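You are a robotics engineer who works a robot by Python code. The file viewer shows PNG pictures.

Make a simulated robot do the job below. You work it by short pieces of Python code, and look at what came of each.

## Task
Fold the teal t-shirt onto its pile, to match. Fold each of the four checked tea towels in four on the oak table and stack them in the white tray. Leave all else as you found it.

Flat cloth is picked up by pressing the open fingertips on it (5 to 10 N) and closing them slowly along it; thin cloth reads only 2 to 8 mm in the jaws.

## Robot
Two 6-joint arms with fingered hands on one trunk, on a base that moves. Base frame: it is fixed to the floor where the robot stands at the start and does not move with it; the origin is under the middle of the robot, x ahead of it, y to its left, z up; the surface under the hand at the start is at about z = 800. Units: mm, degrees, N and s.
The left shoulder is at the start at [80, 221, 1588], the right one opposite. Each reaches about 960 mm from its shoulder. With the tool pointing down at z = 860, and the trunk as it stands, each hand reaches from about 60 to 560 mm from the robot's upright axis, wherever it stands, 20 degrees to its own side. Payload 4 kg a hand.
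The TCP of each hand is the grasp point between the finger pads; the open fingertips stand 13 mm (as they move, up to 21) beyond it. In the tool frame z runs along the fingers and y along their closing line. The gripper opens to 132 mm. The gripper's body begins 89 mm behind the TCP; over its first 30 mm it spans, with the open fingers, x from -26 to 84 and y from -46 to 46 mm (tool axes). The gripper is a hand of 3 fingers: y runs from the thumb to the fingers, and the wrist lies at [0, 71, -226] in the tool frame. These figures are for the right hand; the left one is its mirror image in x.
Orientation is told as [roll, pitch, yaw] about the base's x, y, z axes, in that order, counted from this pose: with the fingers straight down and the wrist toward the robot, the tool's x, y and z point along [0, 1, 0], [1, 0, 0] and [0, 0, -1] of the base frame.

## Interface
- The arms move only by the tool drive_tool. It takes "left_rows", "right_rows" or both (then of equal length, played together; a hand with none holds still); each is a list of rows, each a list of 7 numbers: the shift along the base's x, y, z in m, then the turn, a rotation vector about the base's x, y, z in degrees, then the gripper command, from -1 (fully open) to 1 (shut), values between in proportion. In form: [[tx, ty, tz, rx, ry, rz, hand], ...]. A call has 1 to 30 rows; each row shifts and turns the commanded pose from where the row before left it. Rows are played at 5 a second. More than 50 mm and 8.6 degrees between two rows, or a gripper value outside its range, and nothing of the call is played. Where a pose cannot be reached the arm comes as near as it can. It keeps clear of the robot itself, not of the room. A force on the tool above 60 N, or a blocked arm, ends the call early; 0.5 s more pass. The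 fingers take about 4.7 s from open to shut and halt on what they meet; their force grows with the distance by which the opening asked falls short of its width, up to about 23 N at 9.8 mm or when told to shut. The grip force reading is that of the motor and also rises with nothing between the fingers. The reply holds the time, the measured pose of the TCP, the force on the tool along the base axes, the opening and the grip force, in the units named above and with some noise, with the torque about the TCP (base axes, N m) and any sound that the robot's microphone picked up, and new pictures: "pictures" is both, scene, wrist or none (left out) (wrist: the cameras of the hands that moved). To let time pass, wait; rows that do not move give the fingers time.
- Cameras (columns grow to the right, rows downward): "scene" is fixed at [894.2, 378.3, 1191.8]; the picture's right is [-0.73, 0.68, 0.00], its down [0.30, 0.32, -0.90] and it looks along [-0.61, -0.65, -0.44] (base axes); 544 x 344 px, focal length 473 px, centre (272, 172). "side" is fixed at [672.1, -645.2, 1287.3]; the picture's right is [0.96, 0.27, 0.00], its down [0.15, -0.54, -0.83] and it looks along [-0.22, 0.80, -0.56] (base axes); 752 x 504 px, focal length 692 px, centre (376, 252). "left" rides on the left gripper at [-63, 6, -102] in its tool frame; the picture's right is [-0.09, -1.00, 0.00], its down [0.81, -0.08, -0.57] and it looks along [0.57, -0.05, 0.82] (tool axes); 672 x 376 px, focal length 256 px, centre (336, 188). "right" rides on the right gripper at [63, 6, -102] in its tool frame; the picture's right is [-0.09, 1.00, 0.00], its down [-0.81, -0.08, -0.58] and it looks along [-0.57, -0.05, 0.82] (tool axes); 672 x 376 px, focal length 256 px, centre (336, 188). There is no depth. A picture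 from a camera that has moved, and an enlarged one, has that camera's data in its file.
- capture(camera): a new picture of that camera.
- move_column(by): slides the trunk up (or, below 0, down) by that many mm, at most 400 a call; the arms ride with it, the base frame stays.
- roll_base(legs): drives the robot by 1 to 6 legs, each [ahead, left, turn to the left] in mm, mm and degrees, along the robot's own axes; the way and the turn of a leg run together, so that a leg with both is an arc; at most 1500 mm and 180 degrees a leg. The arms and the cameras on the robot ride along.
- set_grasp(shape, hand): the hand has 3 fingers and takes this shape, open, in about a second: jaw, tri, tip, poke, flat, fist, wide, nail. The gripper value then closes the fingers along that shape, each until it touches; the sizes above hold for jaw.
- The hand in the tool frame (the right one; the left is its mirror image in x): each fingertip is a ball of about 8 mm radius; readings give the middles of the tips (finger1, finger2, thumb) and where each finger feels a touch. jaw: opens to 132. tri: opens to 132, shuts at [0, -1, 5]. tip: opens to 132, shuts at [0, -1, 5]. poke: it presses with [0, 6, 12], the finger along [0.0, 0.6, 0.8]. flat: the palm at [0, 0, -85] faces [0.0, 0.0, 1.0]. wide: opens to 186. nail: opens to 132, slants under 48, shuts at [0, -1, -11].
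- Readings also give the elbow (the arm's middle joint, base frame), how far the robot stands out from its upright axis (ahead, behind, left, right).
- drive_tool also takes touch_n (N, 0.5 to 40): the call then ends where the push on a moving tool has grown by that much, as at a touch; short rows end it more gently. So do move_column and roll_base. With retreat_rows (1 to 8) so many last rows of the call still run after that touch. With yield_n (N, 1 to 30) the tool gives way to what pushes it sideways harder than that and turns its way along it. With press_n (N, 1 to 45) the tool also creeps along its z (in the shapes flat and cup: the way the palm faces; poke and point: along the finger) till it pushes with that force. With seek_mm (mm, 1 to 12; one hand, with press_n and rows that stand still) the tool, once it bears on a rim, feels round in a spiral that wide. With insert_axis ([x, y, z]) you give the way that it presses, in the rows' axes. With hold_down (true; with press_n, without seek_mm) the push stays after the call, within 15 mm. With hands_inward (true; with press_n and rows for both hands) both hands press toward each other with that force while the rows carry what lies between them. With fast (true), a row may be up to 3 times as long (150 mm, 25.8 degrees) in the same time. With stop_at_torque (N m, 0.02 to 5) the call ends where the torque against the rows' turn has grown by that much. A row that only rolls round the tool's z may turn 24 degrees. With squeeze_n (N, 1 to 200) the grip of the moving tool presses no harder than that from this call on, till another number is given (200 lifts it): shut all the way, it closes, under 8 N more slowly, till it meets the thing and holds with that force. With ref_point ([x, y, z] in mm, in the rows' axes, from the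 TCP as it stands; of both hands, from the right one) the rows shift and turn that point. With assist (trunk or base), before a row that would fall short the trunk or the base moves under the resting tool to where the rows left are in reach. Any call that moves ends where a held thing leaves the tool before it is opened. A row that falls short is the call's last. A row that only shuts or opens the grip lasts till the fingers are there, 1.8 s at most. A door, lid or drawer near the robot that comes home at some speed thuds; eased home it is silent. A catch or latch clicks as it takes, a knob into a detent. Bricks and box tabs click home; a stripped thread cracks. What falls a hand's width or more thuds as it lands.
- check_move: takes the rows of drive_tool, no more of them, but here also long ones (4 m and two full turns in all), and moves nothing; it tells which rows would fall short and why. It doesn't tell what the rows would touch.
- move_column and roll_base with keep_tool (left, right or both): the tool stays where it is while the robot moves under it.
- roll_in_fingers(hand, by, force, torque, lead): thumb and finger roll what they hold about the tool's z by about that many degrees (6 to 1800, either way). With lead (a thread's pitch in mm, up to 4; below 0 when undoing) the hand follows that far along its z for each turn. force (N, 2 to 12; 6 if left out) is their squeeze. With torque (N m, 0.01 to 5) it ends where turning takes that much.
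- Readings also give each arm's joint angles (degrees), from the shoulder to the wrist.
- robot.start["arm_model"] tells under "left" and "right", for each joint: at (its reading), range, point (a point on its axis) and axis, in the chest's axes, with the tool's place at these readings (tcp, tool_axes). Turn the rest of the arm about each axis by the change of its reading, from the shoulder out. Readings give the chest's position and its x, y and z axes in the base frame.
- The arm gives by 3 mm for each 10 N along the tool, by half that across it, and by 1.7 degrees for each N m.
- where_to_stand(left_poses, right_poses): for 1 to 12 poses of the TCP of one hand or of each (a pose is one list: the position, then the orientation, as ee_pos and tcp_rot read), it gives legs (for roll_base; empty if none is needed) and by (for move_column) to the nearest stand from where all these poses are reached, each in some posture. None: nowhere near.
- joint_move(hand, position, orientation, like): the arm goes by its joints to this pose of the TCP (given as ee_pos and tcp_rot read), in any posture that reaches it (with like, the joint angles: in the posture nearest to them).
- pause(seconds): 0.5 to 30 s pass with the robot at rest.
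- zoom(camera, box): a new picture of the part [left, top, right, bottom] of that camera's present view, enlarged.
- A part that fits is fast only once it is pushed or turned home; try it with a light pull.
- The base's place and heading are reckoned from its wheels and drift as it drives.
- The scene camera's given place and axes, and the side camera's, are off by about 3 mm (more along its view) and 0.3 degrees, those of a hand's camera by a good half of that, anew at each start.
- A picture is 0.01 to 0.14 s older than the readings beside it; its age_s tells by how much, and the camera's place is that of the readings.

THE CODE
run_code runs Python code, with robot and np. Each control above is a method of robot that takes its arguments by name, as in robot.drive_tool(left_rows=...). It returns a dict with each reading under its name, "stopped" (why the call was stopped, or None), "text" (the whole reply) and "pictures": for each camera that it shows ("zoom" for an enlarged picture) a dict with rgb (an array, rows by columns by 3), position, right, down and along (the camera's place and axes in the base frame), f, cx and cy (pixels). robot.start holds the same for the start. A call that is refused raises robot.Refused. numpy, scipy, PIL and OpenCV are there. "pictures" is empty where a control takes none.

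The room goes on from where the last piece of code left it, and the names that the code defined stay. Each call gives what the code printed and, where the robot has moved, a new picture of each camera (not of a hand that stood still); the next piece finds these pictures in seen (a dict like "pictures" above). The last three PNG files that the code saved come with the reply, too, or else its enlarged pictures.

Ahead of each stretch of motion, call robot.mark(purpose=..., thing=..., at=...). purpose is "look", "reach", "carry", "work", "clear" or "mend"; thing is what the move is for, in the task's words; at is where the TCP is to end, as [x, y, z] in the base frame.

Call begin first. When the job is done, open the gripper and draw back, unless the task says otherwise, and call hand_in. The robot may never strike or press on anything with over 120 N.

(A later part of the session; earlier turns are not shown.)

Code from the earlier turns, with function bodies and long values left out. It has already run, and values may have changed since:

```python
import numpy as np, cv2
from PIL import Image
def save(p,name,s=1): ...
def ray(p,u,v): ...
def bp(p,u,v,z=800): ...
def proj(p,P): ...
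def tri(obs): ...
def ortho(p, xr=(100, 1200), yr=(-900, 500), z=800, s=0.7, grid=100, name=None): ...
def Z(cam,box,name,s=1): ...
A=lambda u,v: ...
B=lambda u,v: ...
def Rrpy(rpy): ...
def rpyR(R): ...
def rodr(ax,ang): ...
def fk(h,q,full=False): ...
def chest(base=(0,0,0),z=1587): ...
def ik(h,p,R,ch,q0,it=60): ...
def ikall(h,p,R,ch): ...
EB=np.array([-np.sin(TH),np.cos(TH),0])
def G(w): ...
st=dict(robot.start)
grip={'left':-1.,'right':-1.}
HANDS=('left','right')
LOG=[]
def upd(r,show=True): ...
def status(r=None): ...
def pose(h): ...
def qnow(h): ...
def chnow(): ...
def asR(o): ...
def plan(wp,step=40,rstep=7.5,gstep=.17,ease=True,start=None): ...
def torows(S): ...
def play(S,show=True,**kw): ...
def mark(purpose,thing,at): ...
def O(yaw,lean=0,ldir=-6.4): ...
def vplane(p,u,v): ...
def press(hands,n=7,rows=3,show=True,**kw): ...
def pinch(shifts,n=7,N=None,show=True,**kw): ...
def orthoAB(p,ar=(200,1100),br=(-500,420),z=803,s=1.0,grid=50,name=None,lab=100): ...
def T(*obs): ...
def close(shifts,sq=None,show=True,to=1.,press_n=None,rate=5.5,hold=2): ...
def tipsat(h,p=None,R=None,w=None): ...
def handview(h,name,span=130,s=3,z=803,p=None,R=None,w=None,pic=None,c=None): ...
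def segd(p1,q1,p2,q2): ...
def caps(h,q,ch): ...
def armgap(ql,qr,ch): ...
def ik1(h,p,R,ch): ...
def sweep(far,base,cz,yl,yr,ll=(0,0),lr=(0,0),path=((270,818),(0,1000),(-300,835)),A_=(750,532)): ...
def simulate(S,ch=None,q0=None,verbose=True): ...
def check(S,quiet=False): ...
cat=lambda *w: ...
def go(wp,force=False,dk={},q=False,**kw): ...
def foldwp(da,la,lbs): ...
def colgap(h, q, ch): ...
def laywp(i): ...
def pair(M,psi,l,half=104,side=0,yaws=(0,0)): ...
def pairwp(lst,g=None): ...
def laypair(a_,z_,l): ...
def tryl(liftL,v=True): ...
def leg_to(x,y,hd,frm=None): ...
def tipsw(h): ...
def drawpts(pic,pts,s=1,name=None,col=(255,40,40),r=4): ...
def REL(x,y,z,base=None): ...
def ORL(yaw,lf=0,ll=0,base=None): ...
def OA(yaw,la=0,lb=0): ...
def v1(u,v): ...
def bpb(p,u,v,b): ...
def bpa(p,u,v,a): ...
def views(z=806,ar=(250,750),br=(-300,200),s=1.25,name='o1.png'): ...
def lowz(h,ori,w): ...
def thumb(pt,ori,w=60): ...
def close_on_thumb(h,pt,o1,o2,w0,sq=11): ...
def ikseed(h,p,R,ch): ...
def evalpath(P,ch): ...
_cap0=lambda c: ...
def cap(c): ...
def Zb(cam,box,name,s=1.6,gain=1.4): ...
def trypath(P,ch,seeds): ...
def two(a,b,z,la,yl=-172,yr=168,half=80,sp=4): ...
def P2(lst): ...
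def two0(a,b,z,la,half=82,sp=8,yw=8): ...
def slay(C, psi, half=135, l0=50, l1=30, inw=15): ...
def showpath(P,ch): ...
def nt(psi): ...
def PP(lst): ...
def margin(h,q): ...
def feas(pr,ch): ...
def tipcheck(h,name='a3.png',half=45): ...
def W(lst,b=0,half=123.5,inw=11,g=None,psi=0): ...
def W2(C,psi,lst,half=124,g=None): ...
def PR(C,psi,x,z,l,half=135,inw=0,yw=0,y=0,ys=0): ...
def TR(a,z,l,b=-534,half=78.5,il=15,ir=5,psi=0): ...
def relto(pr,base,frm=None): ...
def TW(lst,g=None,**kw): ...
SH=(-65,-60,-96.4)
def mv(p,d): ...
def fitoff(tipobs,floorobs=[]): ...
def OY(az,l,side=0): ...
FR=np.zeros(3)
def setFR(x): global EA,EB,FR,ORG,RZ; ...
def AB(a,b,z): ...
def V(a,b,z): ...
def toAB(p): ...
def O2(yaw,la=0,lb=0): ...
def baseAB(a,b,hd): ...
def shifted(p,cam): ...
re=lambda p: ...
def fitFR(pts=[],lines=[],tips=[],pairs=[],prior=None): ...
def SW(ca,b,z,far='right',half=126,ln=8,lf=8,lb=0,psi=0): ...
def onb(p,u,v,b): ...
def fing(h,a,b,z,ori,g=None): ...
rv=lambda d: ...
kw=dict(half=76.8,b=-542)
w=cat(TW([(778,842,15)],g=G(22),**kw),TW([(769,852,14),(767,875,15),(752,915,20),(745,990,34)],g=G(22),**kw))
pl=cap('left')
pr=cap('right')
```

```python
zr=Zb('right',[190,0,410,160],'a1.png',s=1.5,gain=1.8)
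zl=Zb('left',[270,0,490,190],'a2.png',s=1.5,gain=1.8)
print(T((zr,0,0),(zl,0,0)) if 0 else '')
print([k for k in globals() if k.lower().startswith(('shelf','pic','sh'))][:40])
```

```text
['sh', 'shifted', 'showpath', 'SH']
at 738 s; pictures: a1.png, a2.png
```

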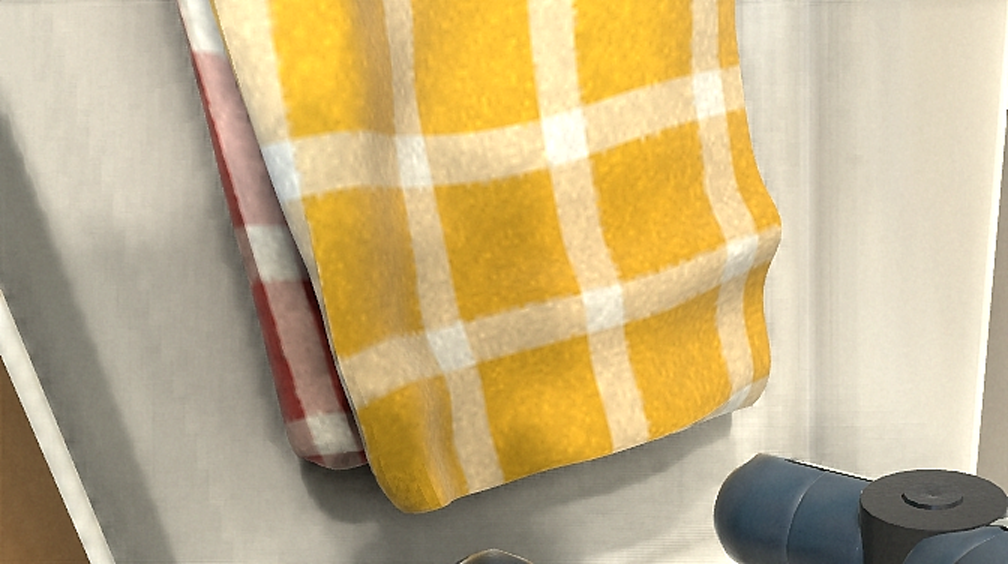

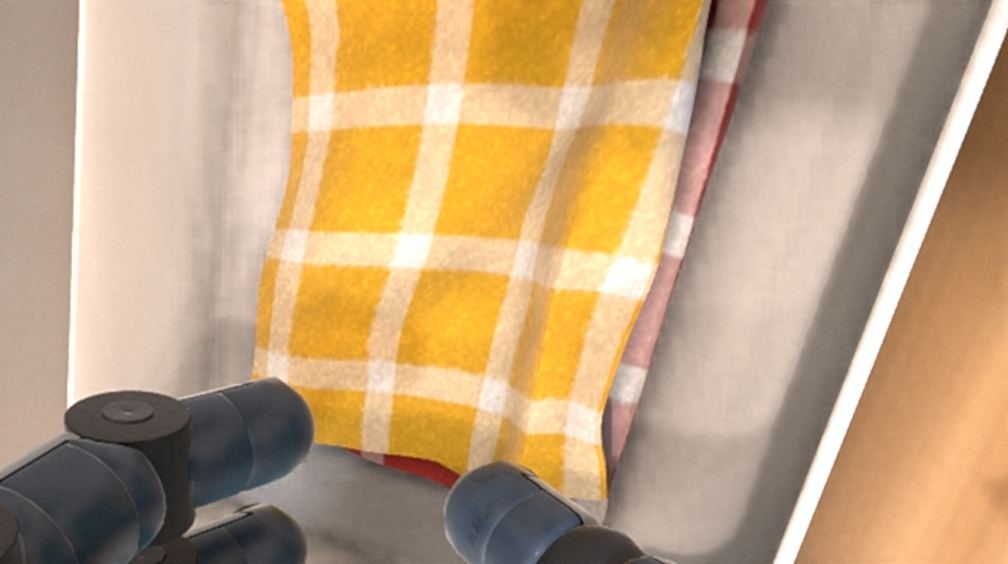

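```python
last=None
for L in LOG:
    b=L.get('robot x, y, heading')
    if b is not None and (last is None or np.abs(np.array(b)-last).max()>3):
        print(L.get('t'),b,toAB([b[0],b[1],0])[:2].round(),L.get('chest position',[0,0,0])[2],L.get('left_ee_pos'),L.get('right_ee_pos'),L.get('stopped')); last=np.array(b)
print(SH)
```

```text
4.2 [0.2, -0.4, -0.2] [-7. 29.] 1587.4 [313.0, 121.1, 860.7] [369.5, -361.1, 860.5] None
22.0 [254.5, -66.8, -8.1] [254.  -0.] 1587.4 [435.5, 93.9, 884.9] [544.0, -357.3, 828.5] None
121.3 [17.2, -182.8, -36.2] [  36. -149.] 1587.6 [743.9, -194.1, 1200.4] [637.3, -372.7, 1200.6] None
140.8 [88.5, -54.0, -95.3] [ 88. -12.] 1587.6 [-87.9, -335.1, 930.3] [-273.6, -428.3, 931.3] None
177.3 [-262.8, 11.9, -9.8] [-269.    3.] 1586.9 [230.7, 14.7, 1279.6] [193.6, -185.5, 1279.5] None
191.2 [102.4, -41.3, -6.6] [100.   3.] 1486.7 [634.2, -19.4, 857.2] [641.3, -247.7, 860.7] None
242.3 [165.6, -51.2, -6.8] [164.   2.] 1506.9 [756.8, 9.5, 890.0] [742.2, -266.0, 890.1] None
365.7 [207.5, -227.2, -6.6] [ 231. -166.] 1506.9 [508.0, -58.9, 930.5] [707.1, -625.7, 1073.6] None
407.3 [-22.0, 1.7, -7.1] [-29.  27.] 1587.2 [456.4, 23.9, 1248.9] [389.1, -194.1, 983.1] None
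474.9 [174.0, -18.3, -6.9] [168.  36.] 1587.2 [733.8, 38.7, 1019.8] [705.4, -206.9, 1020.6] None
480.4 [228.7, -35.3, -6.3] [224.  27.] 1587.2 [953.6, 19.3, 888.4] [927.8, -228.0, 888.1] None
525.8 [199.9, -315.2, -20.1] [ 236. -254.] 1587.2 [709.2, -547.7, 1120.3] [690.8, -703.8, 1120.0] None
546.4 [-81.4, -50.8, -95.8] [-80. -33.] 1530.0 [10.7, -492.2, 974.4] [-256.7, -463.2, 975.5] None
572.7 [-332.7, 1.2, -7.8] [-337.  -18.] 1586.8 [209.3, -99.9, 1354.1] [76.0, -144.0, 1079.0] None
625.2 [220.0, -79.5, -8.5] [222. -18.] 1586.8 [787.2, 48.7, 850.9] [728.9, -321.6, 850.6] None
726.0 [182.8, -355.8, -22.5] [ 225. -297.] 1586.0 [684.8, -612.3, 1119.2] [660.6, -763.8, 1119.3] None
(-65, -60, -96.4)
at 738 s; pictures: none, as the robot has not moved
```

```python
SHp=baseAB(-255,-60,-96.4)
lk=relto(PR((-255,-490),-90,0,975,32,half=135,inw=18),SHp)
S=plan({h:[(lk[h][0],lk[h][1],G(60))] for h in HANDS},step=40); simulate(S); check(S)
leg=leg_to(*SHp); print(leg)
def sweep(leg,qq,ch,frm=None,n=12):
    x0,y0,h0=frm or st['robot x, y, heading']; pts=[]
    for h in HANDS:
        for a,b,r_ in caps(h,qq[h],ch): pts+= [(a,r_),(b,r_)]
    out=[]
    x,y,hd=x0,y0,np.radians(h0); N=n*10
    for i in range(N+1):
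        if i%10==0:
            Rz=rodr([0,0,1],hd-np.radians(h0)); P=[(toAB(Rz@(p-[x0,y0,0])+[x,y,0]),r_) for p,r_ in pts]
            out.append((tuple(toAB([x,y,0])[:2].round()),round(np.degrees(hd)),round(min(p[1]-r_ for p,r_ in P)),round(min(p[2]-r_ for p,r_ in P))))
        hd+=np.radians(leg[2])/N/2; x+=(leg[0]*np.cos(hd)-leg[1]*np.sin(hd))/N; y+=(leg[0]*np.sin(hd)+leg[1]*np.cos(hd))/N; hd+=np.radians(leg[2])/N/2
    return out
ch=chnow(); qq={h:ikseed(h,lk[h][0],lk[h][1],ch) for h in HANDS}
for o in sweep(leg,qq,ch): print(o)
```

```text
left n 7 maxerr 0.0@0 qmin [ -29.  -14.   93.   15. -109.    2.] qmax [ -4.  10. 116.  18. -98.  41.] dq 8 elbow z 1153
right n 7 maxerr 0.0@0 qmin [  -2.  -14.   95.    3. -113.  -16.] qmax [   1.   10.  116.   18. -110.    1.] dq 4 elbow z 1153
  arm gap 12@0
every row is in reach
[-518.6494402446232, -251.37841191890763, -75.78786375562865]
((225.0, -297.0), -22, -664, 963)
((178.0, -304.0), -29, -703, 963)
((130.0, -306.0), -35, -732, 963)
((82.0, -302.0), -41, -752, 963)
((35.0, -293.0), -48, -762, 963)
((-11.0, -280.0), -54, -762, 963)
((-56.0, -261.0), -60, -751, 963)
((-97.0, -237.0), -67, -731, 963)
((-136.0, -209.0), -73, -700, 963)
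((-172.0, -177.0), -79, -669, 963)
((-204.0, -141.0), -86, -630, 963)
((-232.0, -102.0), -92, -582, 963)
((-255.0, -60.0), -98, -526, 963)
at 738 s; pictures: scene, side
```

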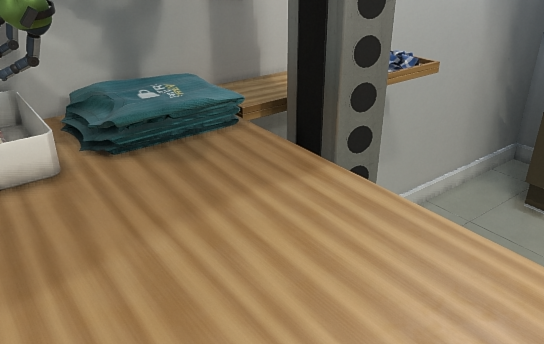

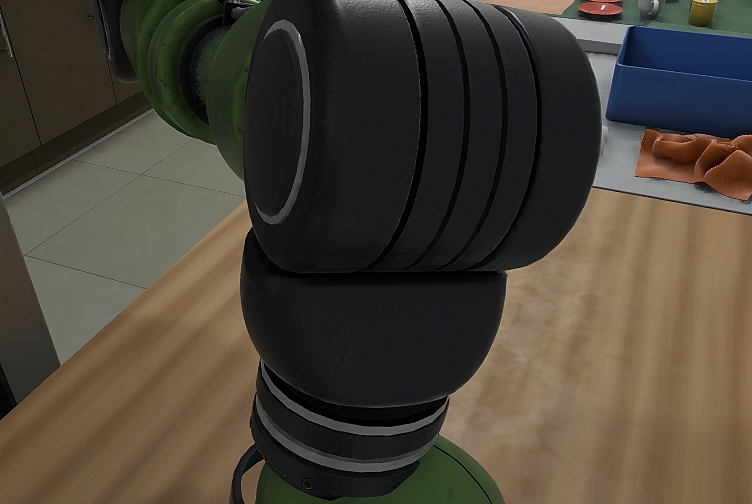

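```python
def sweeps(way,qq,ch,n=6):
    x0,y0,h0=st['robot x, y, heading']; pts=[]
    for h in HANDS:
        for a,b,r_ in caps(h,qq[h],ch): pts+= [(a,r_),(b,r_)]
    cur=(x0,y0,h0); legs=[]
    for wv in way:
        leg=leg_to(*wv,frm=cur); legs.append(leg); x,y,hd=cur[0],cur[1],np.radians(cur[2]); N=n*10
        for i in range(N+1):
            if i%10==0:
                Rz=rodr([0,0,1],hd-np.radians(h0)); P=[(toAB(Rz@(p-[x0,y0,0])+[x,y,0]),r_) for p,r_ in pts]
                print(tuple(toAB([x,y,0])[:2].round()),round(np.degrees(hd)),'min b',round(min(p[1]-r_ for p,r_ in P)))
            hd+=np.radians(leg[2])/N/2; x+=(leg[0]*np.cos(hd)-leg[1]*np.sin(hd))/N; y+=(leg[0]*np.sin(hd)+leg[1]*np.cos(hd))/N; hd+=np.radians(leg[2])/N/2
        cur=wv
    return legs
legs=sweeps([baseAB(50,-170,-34),SHp],qq,ch); print(legs)
```

```text
(225.0, -297.0) -22 min b -664
(194.0, -278.0) -25 min b -657
(163.0, -259.0) -27 min b -649
(134.0, -238.0) -29 min b -639
(105.0, -217.0) -31 min b -628
(77.0, -194.0) -34 min b -615
(50.0, -170.0) -36 min b -600
(50.0, -170.0) -36 min b -600
(-6.0, -176.0) -46 min b -641
(-63.0, -172.0) -57 min b -658
(-118.0, -158.0) -67 min b -651
(-169.0, -134.0) -77 min b -625
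(-215.0, -101.0) -88 min b -587
(-255.0, -60.0) -98 min b -526
[[-209.22775054227407, 56.031746109702325, -13.38786375562865], [-264.99169208259553, -214.340108627542, -62.4]]
at 738 s; pictures: none, as the robot has not moved
```

```python
mark('reach','purple tea towel',AB(-185,-490,975))
r=go({h:[(lk[h][0],lk[h][1],G(50))] for h in HANDS},step=40,q=True)
legs=[leg_to(*baseAB(50,-160,-33)),leg_to(*SHp,frm=baseAB(50,-160,-33))]
r=upd(robot.roll_base(legs=legs)); print([l for l in r['text'].split('\n') if 'cut' in l or 'bump' in l or 'sound' in l])
pl=cap('left'); pr=cap('right')
Image.fromarray(np.hstack([pl['rgb'],pr['rgb']])).save('a2.png')
def rot180(im): return im
Image.fromarray(np.hstack([orthoAB(p,z=823,ar=(-480,-60),br=(-760,-420),s=1.9,lab=50) for p in (pl,pr)])).save('a1.png')
```

```text
t 740.2 stopped None base [182.8, -355.7, -22.5] chest [188.3, -353.7, 1530.0]
  left [631.9, -395.0, 975.3] [-20.4, -31.5, -16.4] F [-0.8, -1.2, 2.0] w 50.4 gf 0.1 q [  -3.  -14.  116.   18. -109.    2.]
  right [529.2, -644.1, 975.8] [19.8, -31.2, -27.9] F [0.5, 0.3, 0.3] w 48.6 gf 0.0 q [  -2.  -14.  116.   17. -110.    1.]
    left joints allow a turn about the tool's z of [170.0, -160.0]
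    right joints allow a turn about the tool's z of [170.0, -170.0]
t 744.8 stopped None base [-259.0, -46.1, -97.9] chest [-260.3, -46.9, 1530.0]
  left [-190.6, -486.4, 974.8] [-20.3, -31.5, -91.9] F [-0.5, 1.0, 1.4] w 50.4 gf 0.1 q [  -3.  -14.  116.   18. -109.    2.]
  right [-457.3, -448.9, 975.3] [19.7, -31.2, -103.5] F [0.3, 0.2, 0.2] w 48.6 gf 0.0 q [  -2.  -14.  116.   17. -110.    1.]
[]
at 745 s; pictures: scene, right, left, side, a2.png, a1.png
```

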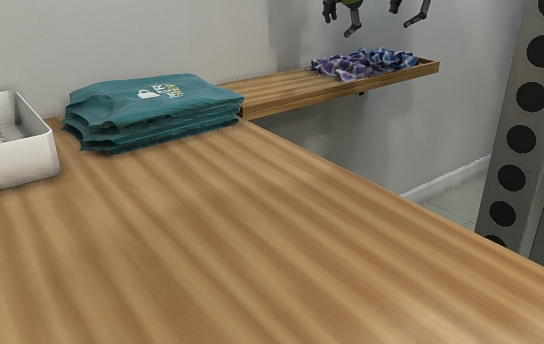

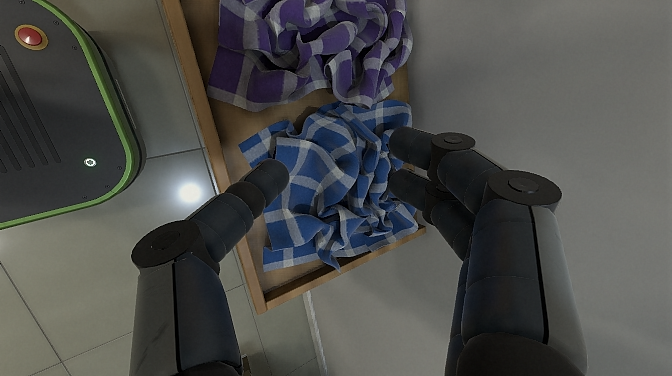

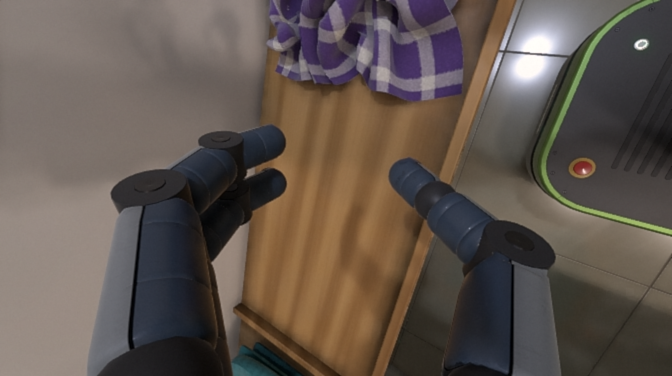

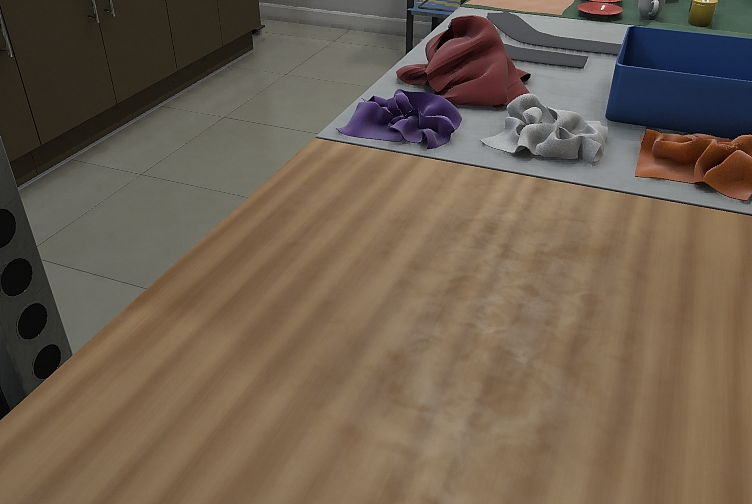

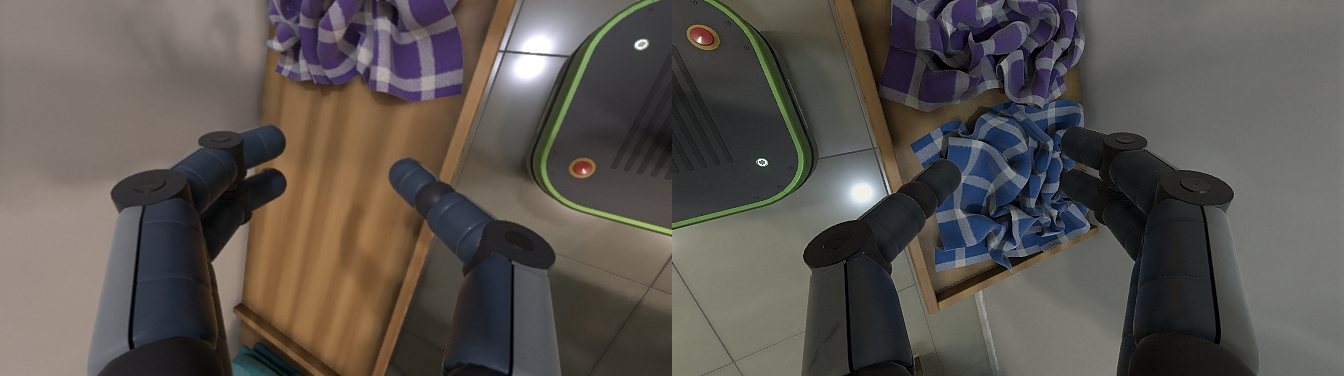

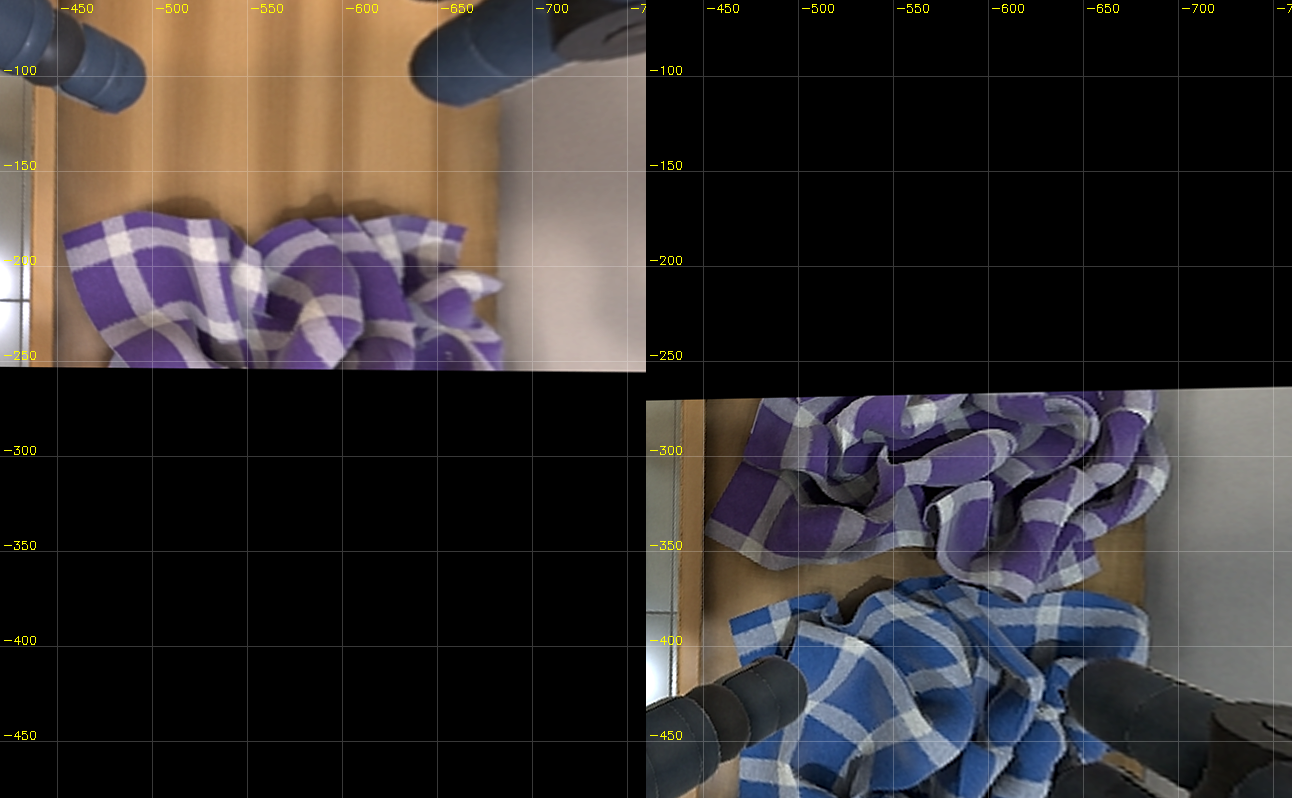

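```python
print(FR)
d=EB*23.0; setFR([FR[0]+d[0],FR[1]+d[1],FR[2]]); print(FR, toAB([*st['robot x, y, heading'][:2],0]))
zl=Zb('left',[330,0,520,110],'a1.png',s=1.6,gain=1.5)
zr=Zb('right',[170,0,370,125],'a2.png',s=1.6,gain=1.9)
zc=Zb('scene',[305,35,395,92],'a3.png',s=2,gain=1.5)
```

```text
[  2.9 -29.6  -1.9]
[ 6.2 -6.9 -1.9] [-256.8  -77.     0. ]
at 745 s; pictures: a1.png, a2.png, a3.png
```

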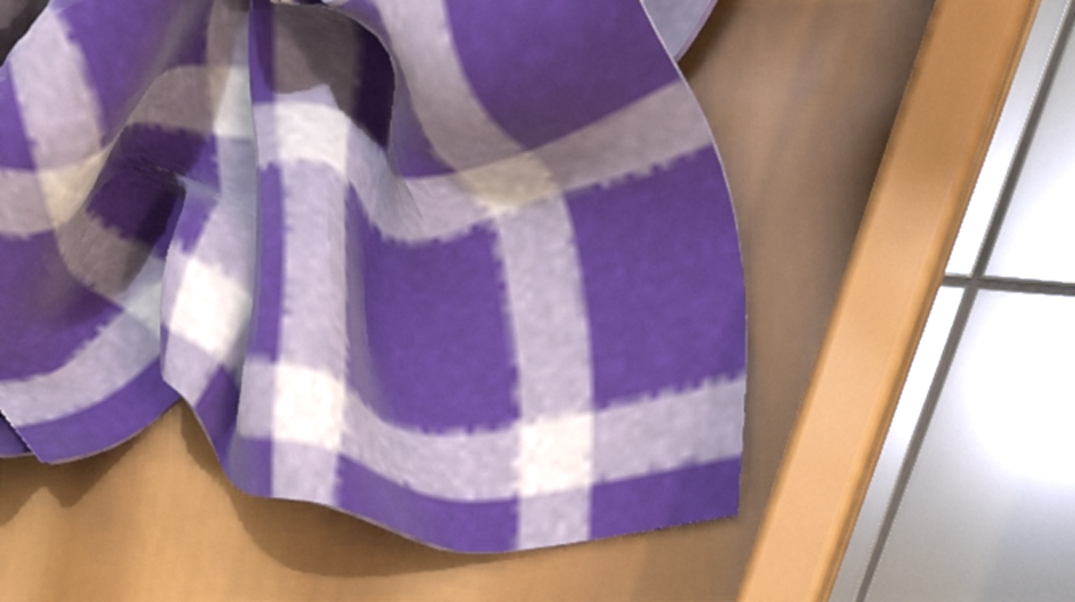

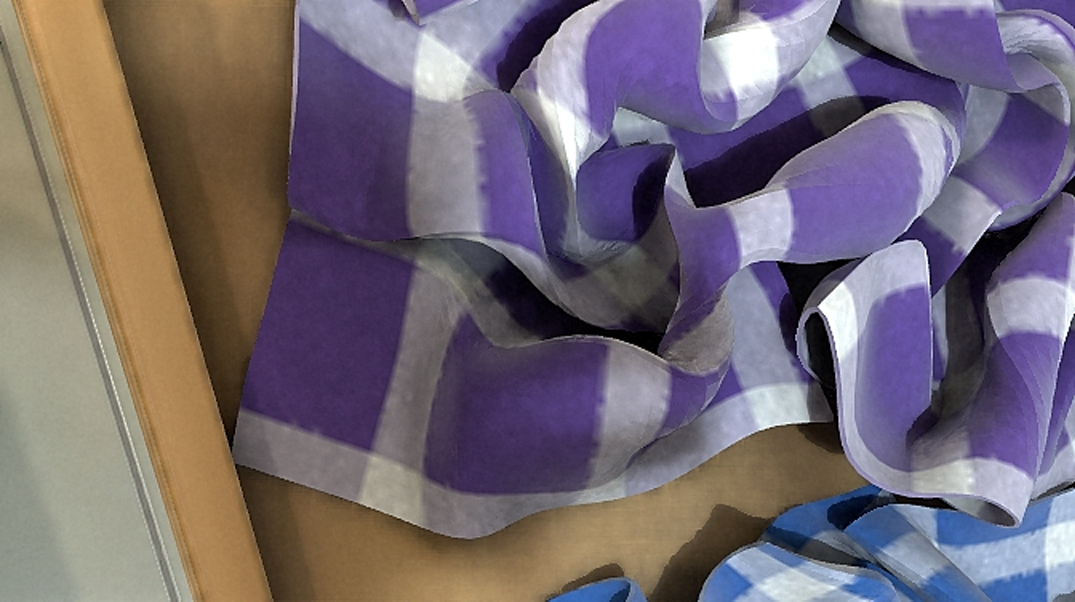

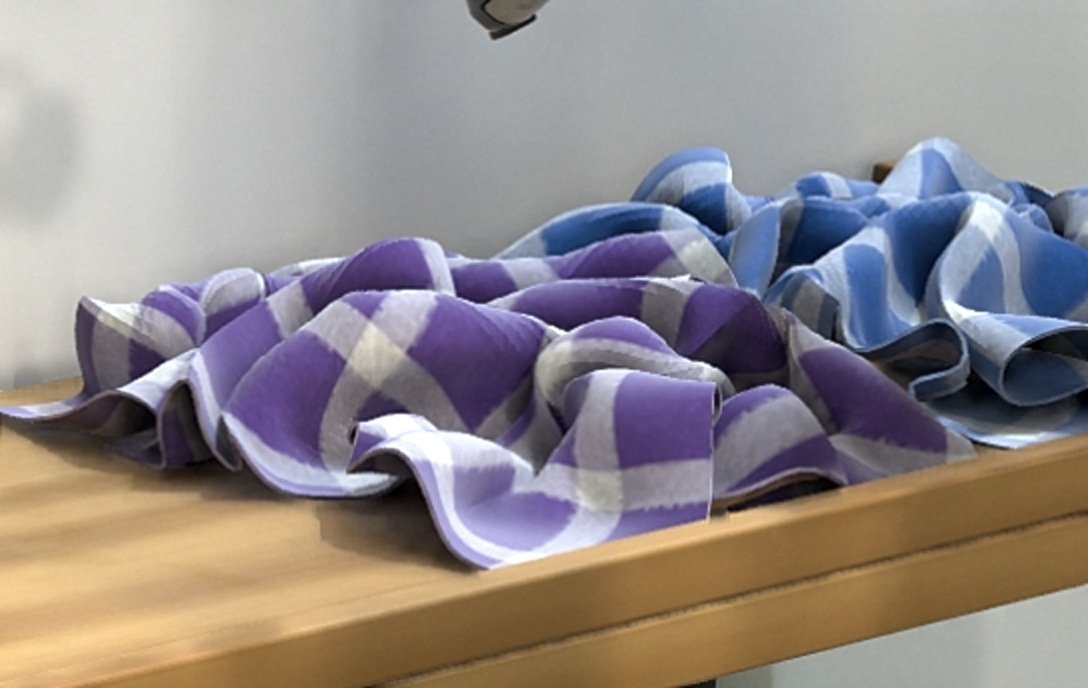

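```python
zt=Zb('scene',[315,0,445,82],'a1.png',s=2.2,gain=1.5)
im=np.array(Image.open('a1.png')).copy()
for h in HANDS:
    uv,d=proj(zt,np.array(tipsat(h))); print(h,uv.round())
    for (u,v),dd in zip(uv,d): cv2.circle(im,(int(u),int(v)),int(8*zt['f']/dd),(255,255,0),1)
Image.fromarray(im).save('a1.png')
```

```text
left [[142. 187.]
 [202. 156.]
 [314. 313.]]
right [[737.  91.]
 [774. 106.]
 [868. 224.]]
at 745 s; pictures: a1.png
```

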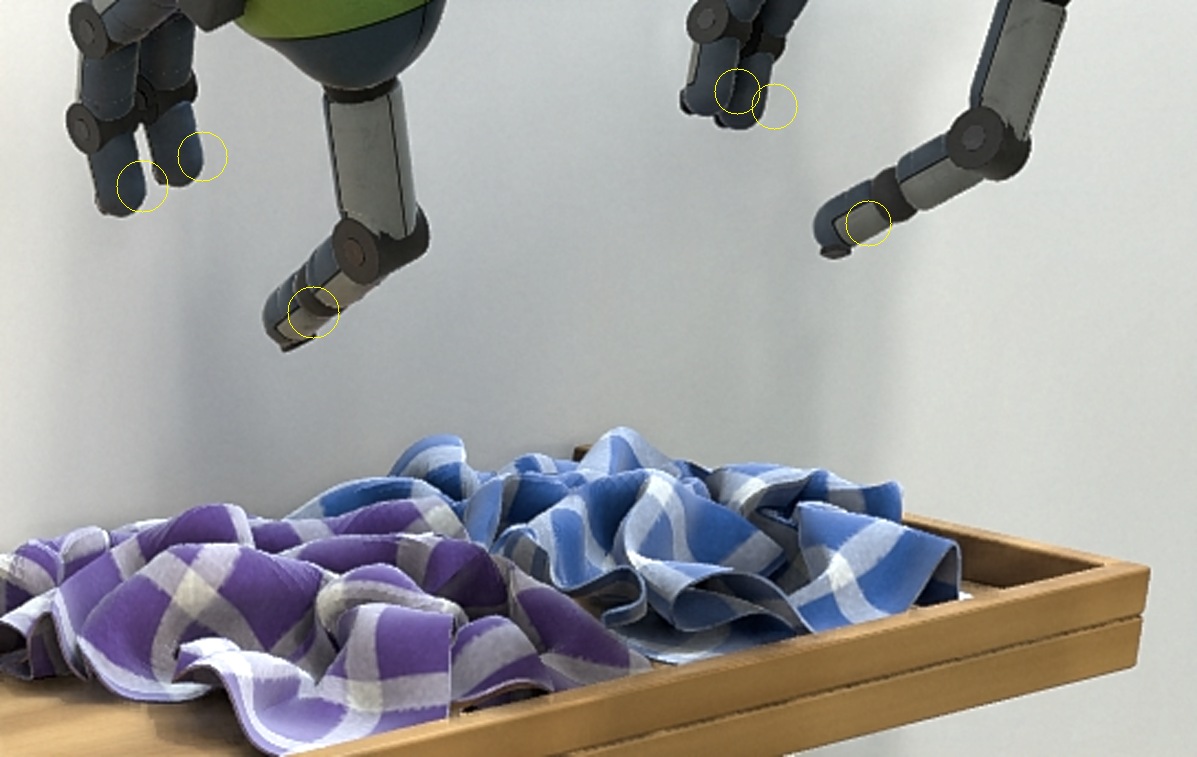

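```python
tl=tipsat('left'); tr_=tipsat('right')
fitFR(lines=[(zl,(935,0),823,'b',-472),(zl,(740,600),823,'b',-472),(zr,(103,0),823,'b',-472),(zr,(272,600),823,'b',-472)],
      tips=[(zt,tl[0],(119,192)),(zt,tl[1],(177,161)),(zt,tl[2],(288,318)),(zt,tr_[0],(705,95)),(zt,tr_[1],(738,107)),(zt,tr_[2],(836,228))],prior=2)
zc=re(zc)
print('L cross1 (1st long stripe x 2nd cross)',T((zl,520,180),(zc,597,487)))
print('L cross0',T((zl,555,450),(zc,500,548)))
print('L edge at 2nd stripe',T((zl,697,112),(zc,711,478)))
print('L 2nd long x first',T((zl,310,405),(zc,405,428)))
print('L edge 2nd long',T((zl,305,502),(zc,395,447)))
print('R corner',T((zr,235,462),(zc,975,458)))
for n,(p,u,v) in dict(Lc=(zl,738,515),Rc=(zr,235,462)).items(): print(n,[toAB(bp(p,u,v,z)).round() for z in (804,812,820)])
```

```text
FR [  2.  -11.4  -3. ] res [ 1.2  2.6 -2.5 -2.4 -2.1  0.  -1.1  0.3  1.1  0.4 -0.5 -0.7  1.9  1.3  1.  -1. ]
L cross1 (1st long stripe x 2nd cross) (array([-217.3, -525.3,  813.1]), [(-2.7, 2.2), (2.3, -0.1)])
L cross0 (array([-175.1, -511.3,  806.7]), [(-24.2, 15.3), (18.4, 2.0)])
L edge at 2nd stripe (array([-227.3, -498. ,  819.6]), [(6.0, -4.5), (-3.5, -0.1)])
L 2nd long x first (array([-174.4, -548.5,  829.3]), [(-17.1, 10.8), (13.0, 2.9)])
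L edge 2nd long (array([-161. , -542.7,  828.5]), [(0.3, -0.0), (0.2, -0.3)])
R corner (array([-322.2, -481.9,  811.9]), [(28.2, -30.9), (30.5, 5.6)])
Lc [array([-173., -476.,  804.]), array([-172., -475.,  812.]), array([-171., -474.,  820.])]
Rc [array([-326., -476.,  804.]), array([-327., -476.,  812.]), array([-328., -475.,  820.])]
at 745 s; pictures: none, as the robot has not moved
```

```python
ch=chnow(); print(toAB([*st['robot x, y, heading'][:2],0]),st['robot x, y, heading'][2]-FR[2])
for h in HANDS: print(toAB(pose(h)[0]))
rp=pose('right')
for yaw in (-135,-125,-115):
    for z,l in ((880,6),(815,0)):
        o=OA(yaw,l*np.cos(np.radians(yaw)),l*np.sin(np.radians(yaw)))
        print(yaw,z,feas({'left':(AB(-203,-514,z),o),'right':rp},ch),ikseed('left',AB(-203,-514,z),asR(o),ch))
Image.fromarray(np.hstack([orthoAB(p,z=810,ar=(-400,-120),br=(-640,-440),s=3.2,lab=50) for p in (pl,pr)])).save('a1.png')
```

```text
[-251.8  -76.9    0. ] -94.88170377521945
[-112.3 -500.1  974.8]
[-381.5 -506.7  975.3]
-135 880 None None
-135 815 (48, 76, 5) [ -29.6   19.5   51.2  -11.4 -109.2  -16.8]
-125 880 None None
-125 815 (59, 76, 5) [ -28.1   20.1   50.3   -5.7 -110.1   -8.3]
-115 880 None None
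-115 815 (71, 76, 5) [ -26.6   20.2   50.     0.1 -110.3    0.3]
at 745 s; pictures: a1.png
```

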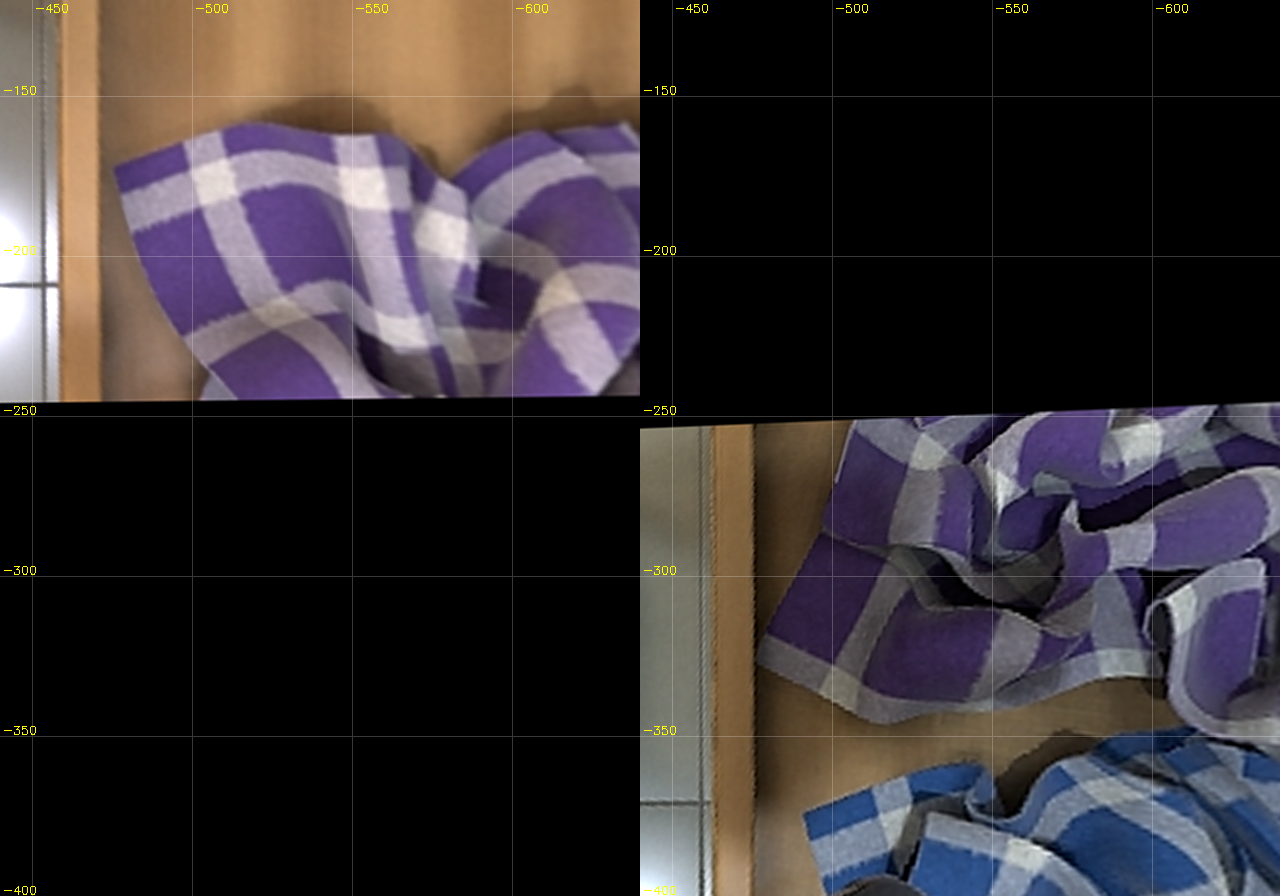

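```python
yaw=-127
mark('reach','purple tea towel',AB(-199.5,-520.6,815))
r=go({'left':[(AB(-172,-508,905),OY(-115,20,-6),G(44)),(AB(-198,-519,850),OY(yaw,8),G(42))]},step=30,q=True)
pl2=cap('left')
handview('left','a1.png',span=90,s=4,z=808,p=AB(-199.5,-520.6,815),R=OY(yaw,0),pic=pl2)
Image.fromarray(np.clip(pl2['rgb']*1.4,0,255).astype(np.uint8)).resize((1344,752)).save('a2.png')
```

```text
t 746.9 stopped None base [-259.1, -46.0, -97.9] chest [-262.0, -45.9, 1530.0]
  left [-278.9, -489.2, 850.7] [0.1, -8.1, -136.6] F [-0.2, 0.6, 0.2] w 42.3 gf 0.1 q [ -27.   10.   72.   -7. -113.  -12.]
  right [-458.4, -447.5, 975.6] [19.8, -31.3, -103.5] F [0.5, -0.2, 0.2] w 48.6 gf 0.1 q [  -2.  -14.  116.   17. -110.    1.]
    left joints allow a turn about the tool's z of [160.0, -190.0]
at 747 s; pictures: scene, left, side, a1.png, a2.png
```

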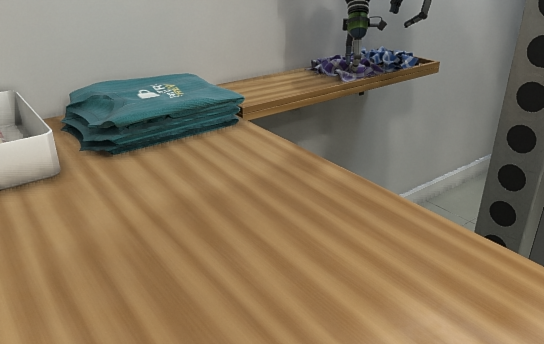

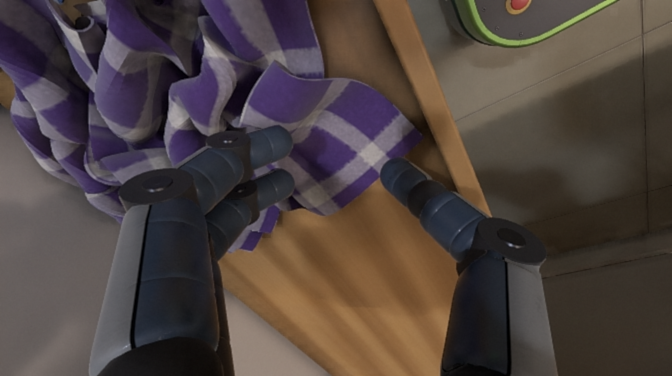

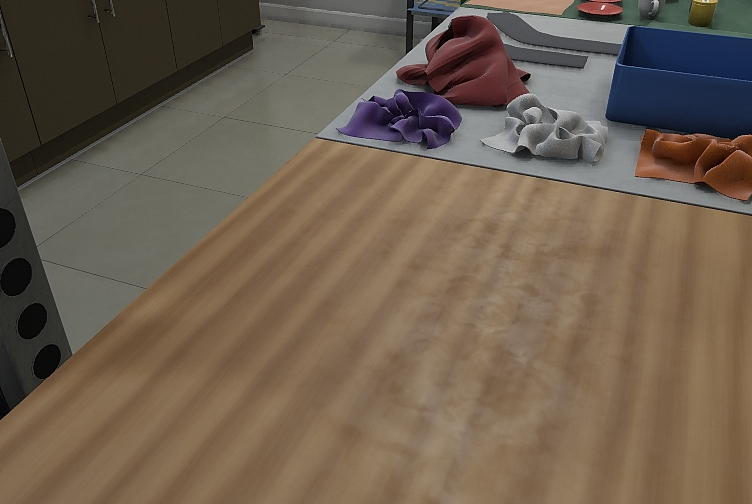

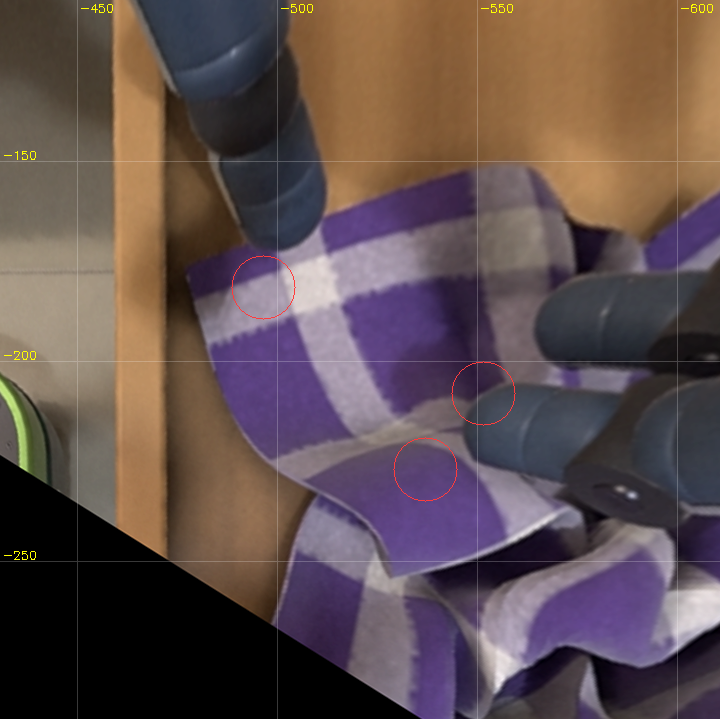

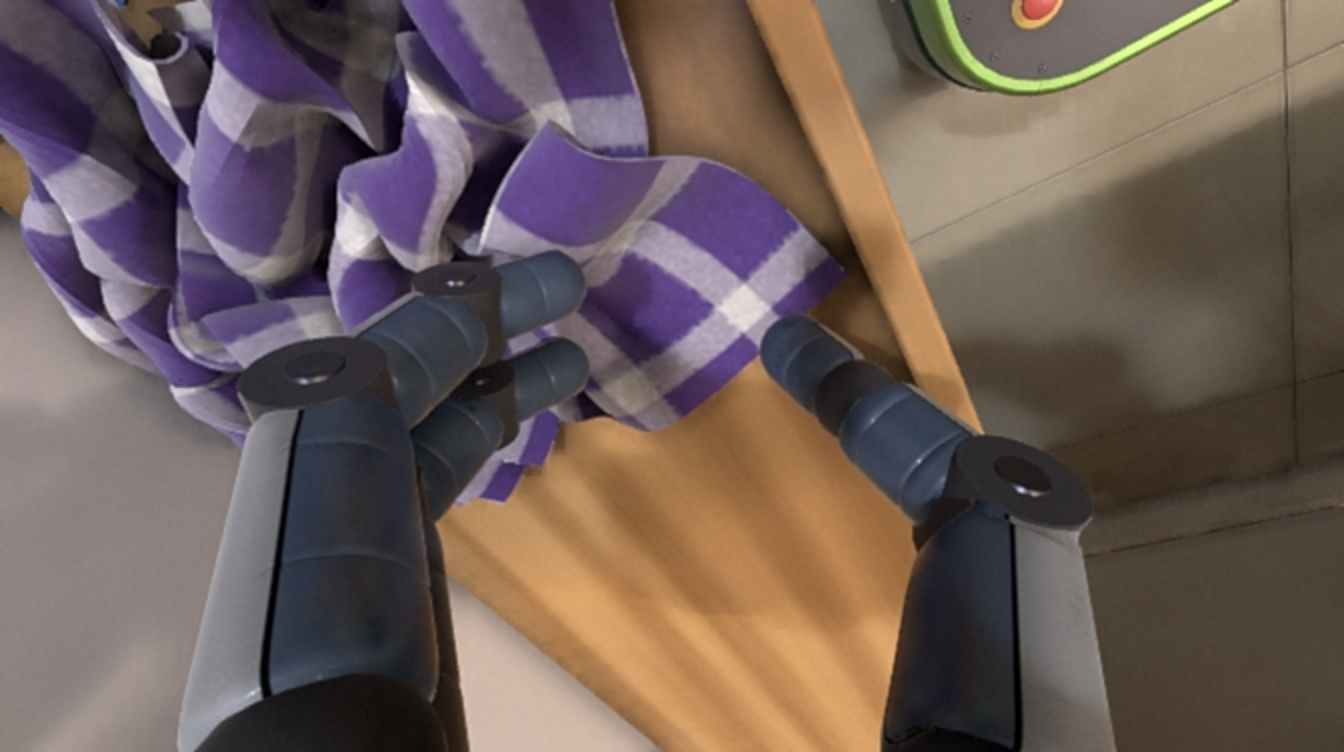

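```python
for n,a,b in [('cross1',(520,180),(628,232)),('cross0',(555,450),(742,310)),('corner',(738,515),(846,270)),('edge2',(697,112),(682,158)),('ridge',(310,405),(632,390)),('edge long',(555,545),(765,345))]:
    print(n,T((zl,*a),(pl2,b[0]/2,b[1]/2)))
zc2=Zb('scene',[320,40,380,85],'a3.png',s=1.6,gain=1.5)
```

```text
cross1 (array([-218.8, -526.2,  809.1]), [(-0.4, 0.0), (0.1, -0.0)])
cross0 (array([-178.6, -509.5,  803.3]), [(-4.1, -0.9), (1.0, -0.5)])
corner (array([-173.4, -476.9,  797.2]), [(-2.2, 0.0), (0.5, -0.3)])
edge2 (array([-228.6, -500.5,  813.7]), [(-3.9, -0.4), (1.0, -0.6)])
ridge (array([-177.6, -549.2,  822.1]), [(-2.2, -1.1), (0.7, -0.2)])
edge long (array([-163.3, -506.8,  802.7]), [(-15.0, -4.0), (3.8, -1.8)])
at 747 s; pictures: a3.png
```

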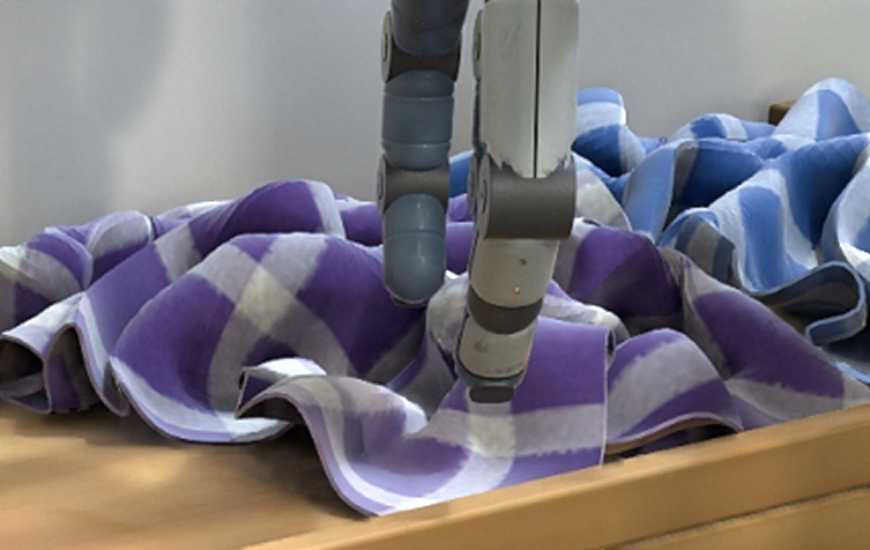

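```python
yaw=-125; P=(-196.8,-518.5)
r=go({'left':[(AB(*P,832),OY(yaw,3),G(38)),(AB(*P,819),OY(yaw,0.2),G(38))]},step=12,q=True); print(r['left_moment'])
r=press(['left'],7,rows=4); print(r['left_moment'],r.get('left_touch'))
handview('left','a1.png',span=90,s=4,z=806)
```

```text
t 748.2 stopped None base [-259.1, -46.0, -97.9] chest [-262.4, -46.3, 1530.0]
  left [-277.2, -491.4, 819.0] [-0.1, -0.2, -134.3] F [0.3, -0.2, 0.7] w 38.3 gf 0.1 q [ -27.   19.   53.   -6. -111.   -9.]
  right [-458.6, -447.7, 975.5] [19.8, -31.2, -103.5] F [0.4, -0.3, 0.5] w 48.6 gf 0.1 q [  -2.  -14.  116.   17. -110.    1.]
    left joints allow a turn about the tool's z of [160.0, -180.0]
[0.05, 0.08, 0.03]
t 749.3 stopped None base [-259.1, -46.0, -97.9] chest [-262.3, -45.8, 1530.1]
  left [-277.6, -491.2, 815.3] [-0.1, -0.2, -134.3] F [-0.3, 0.4, 4.0] w 38.9 gf 0.1 q [ -27.   20.   51.   -6. -110.   -9.]
  right [-458.6, -447.5, 975.5] [19.8, -31.2, -103.5] F [0.4, 0.1, 0.5] w 48.6 gf 0.1 q [  -2.  -14.  116.   17. -110.    1.]
    left_mean force [-0.17, 0.13, 1.66]
    right_mean force [0.61, -0.02, 0.48]
    left joints allow a turn about the tool's z of [160.0, -180.0]
[0.07, -0.1, 0.0] None
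at 749 s; pictures: scene, left, side, a1.png
```

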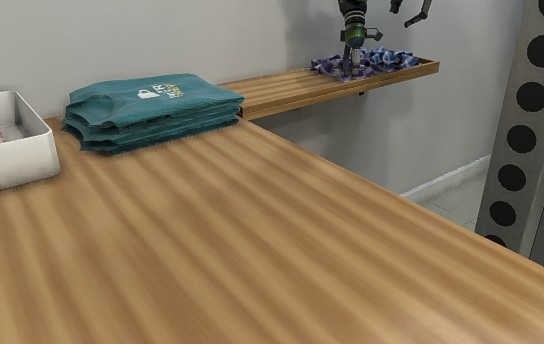

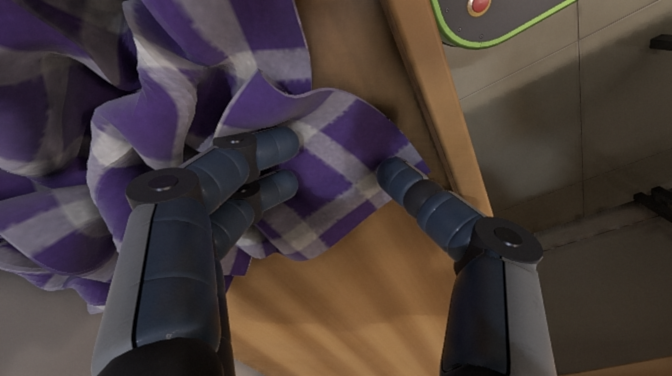

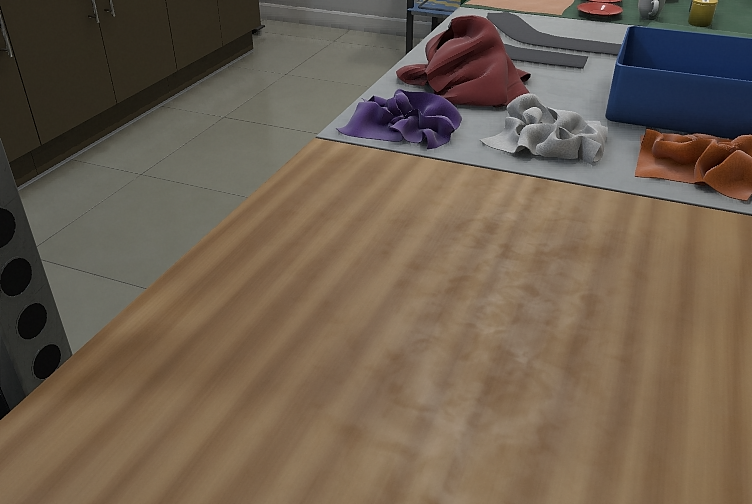

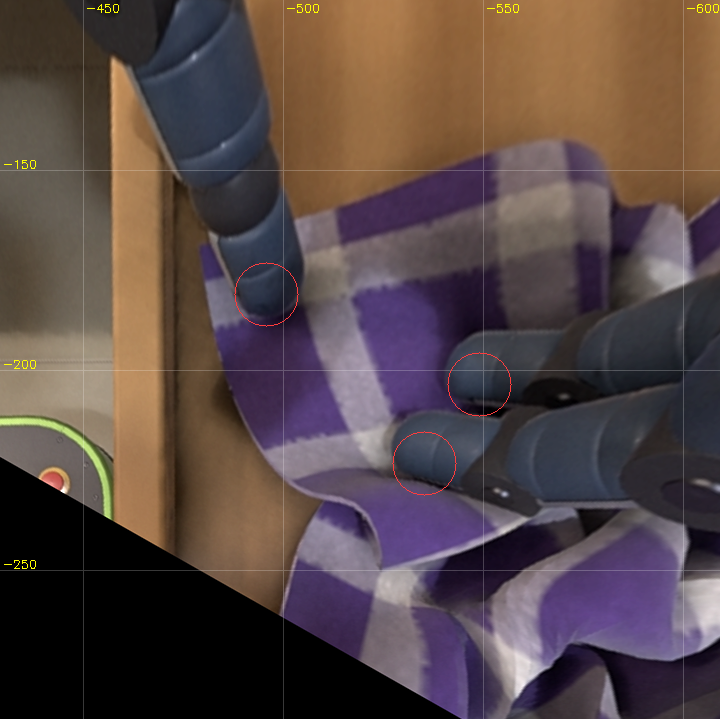

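```python
def share(h,r,m0):
    R=pose(h)[1]; y=R[:,1].copy(); y[2]=0; y/=np.linalg.norm(y); ax=np.cross(y,[0,0,1.])
    M=(np.array(r[h+'_moment'])-m0)@ax; F=r[h+'_force'][2]; arm=(st[h+'_gripper_width']/2+8.5)/1000
    return round(float(M/max(F,1)/arm),2)   # +1 all on fingers, -1 all on thumb
def tiltv(h,d):
    R=pose(h)[1]; y=R[:,1].copy(); y[2]=0; y/=np.linalg.norm(y); return list(map(float,np.cross([0,0,1.],y)*d))  # + : fingers go down
m0=np.array([0.05,0.08,0.03])
r=robot.drive_tool(left_rows=[[0,0,0]+tiltv('left',.6)+[grip['left']]]+[[0,0,0,0,0,0,grip['left']]]*3,press_n=8); upd(r); print(r['left_moment'],share('left',r,m0),r.get('left_touch'))
```

```text
t 750.5 stopped None base [-259.1, -46.0, -97.9] chest [-262.4, -45.4, 1530.0]
  left [-277.9, -491.5, 815.4] [-0.1, 0.6, -134.4] F [-0.3, 1.0, 8.2] w 37.4 gf 0.0 q [ -27.   20.   50.   -6. -110.   -9.]
  right [-458.7, -447.5, 975.4] [19.8, -31.2, -103.5] F [0.4, -0.1, 0.2] w 48.6 gf 0.0 q [  -2.  -14.  116.   17. -110.    1.]
    left_mean force [-0.17, 0.91, 8.4]
    right_mean force [0.57, -0.04, 0.44]
    left joints allow a turn about the tool's z of [160.0, -180.0]
[0.05, -0.02, 0.0] -0.31 None
at 751 s; pictures: scene, side
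```

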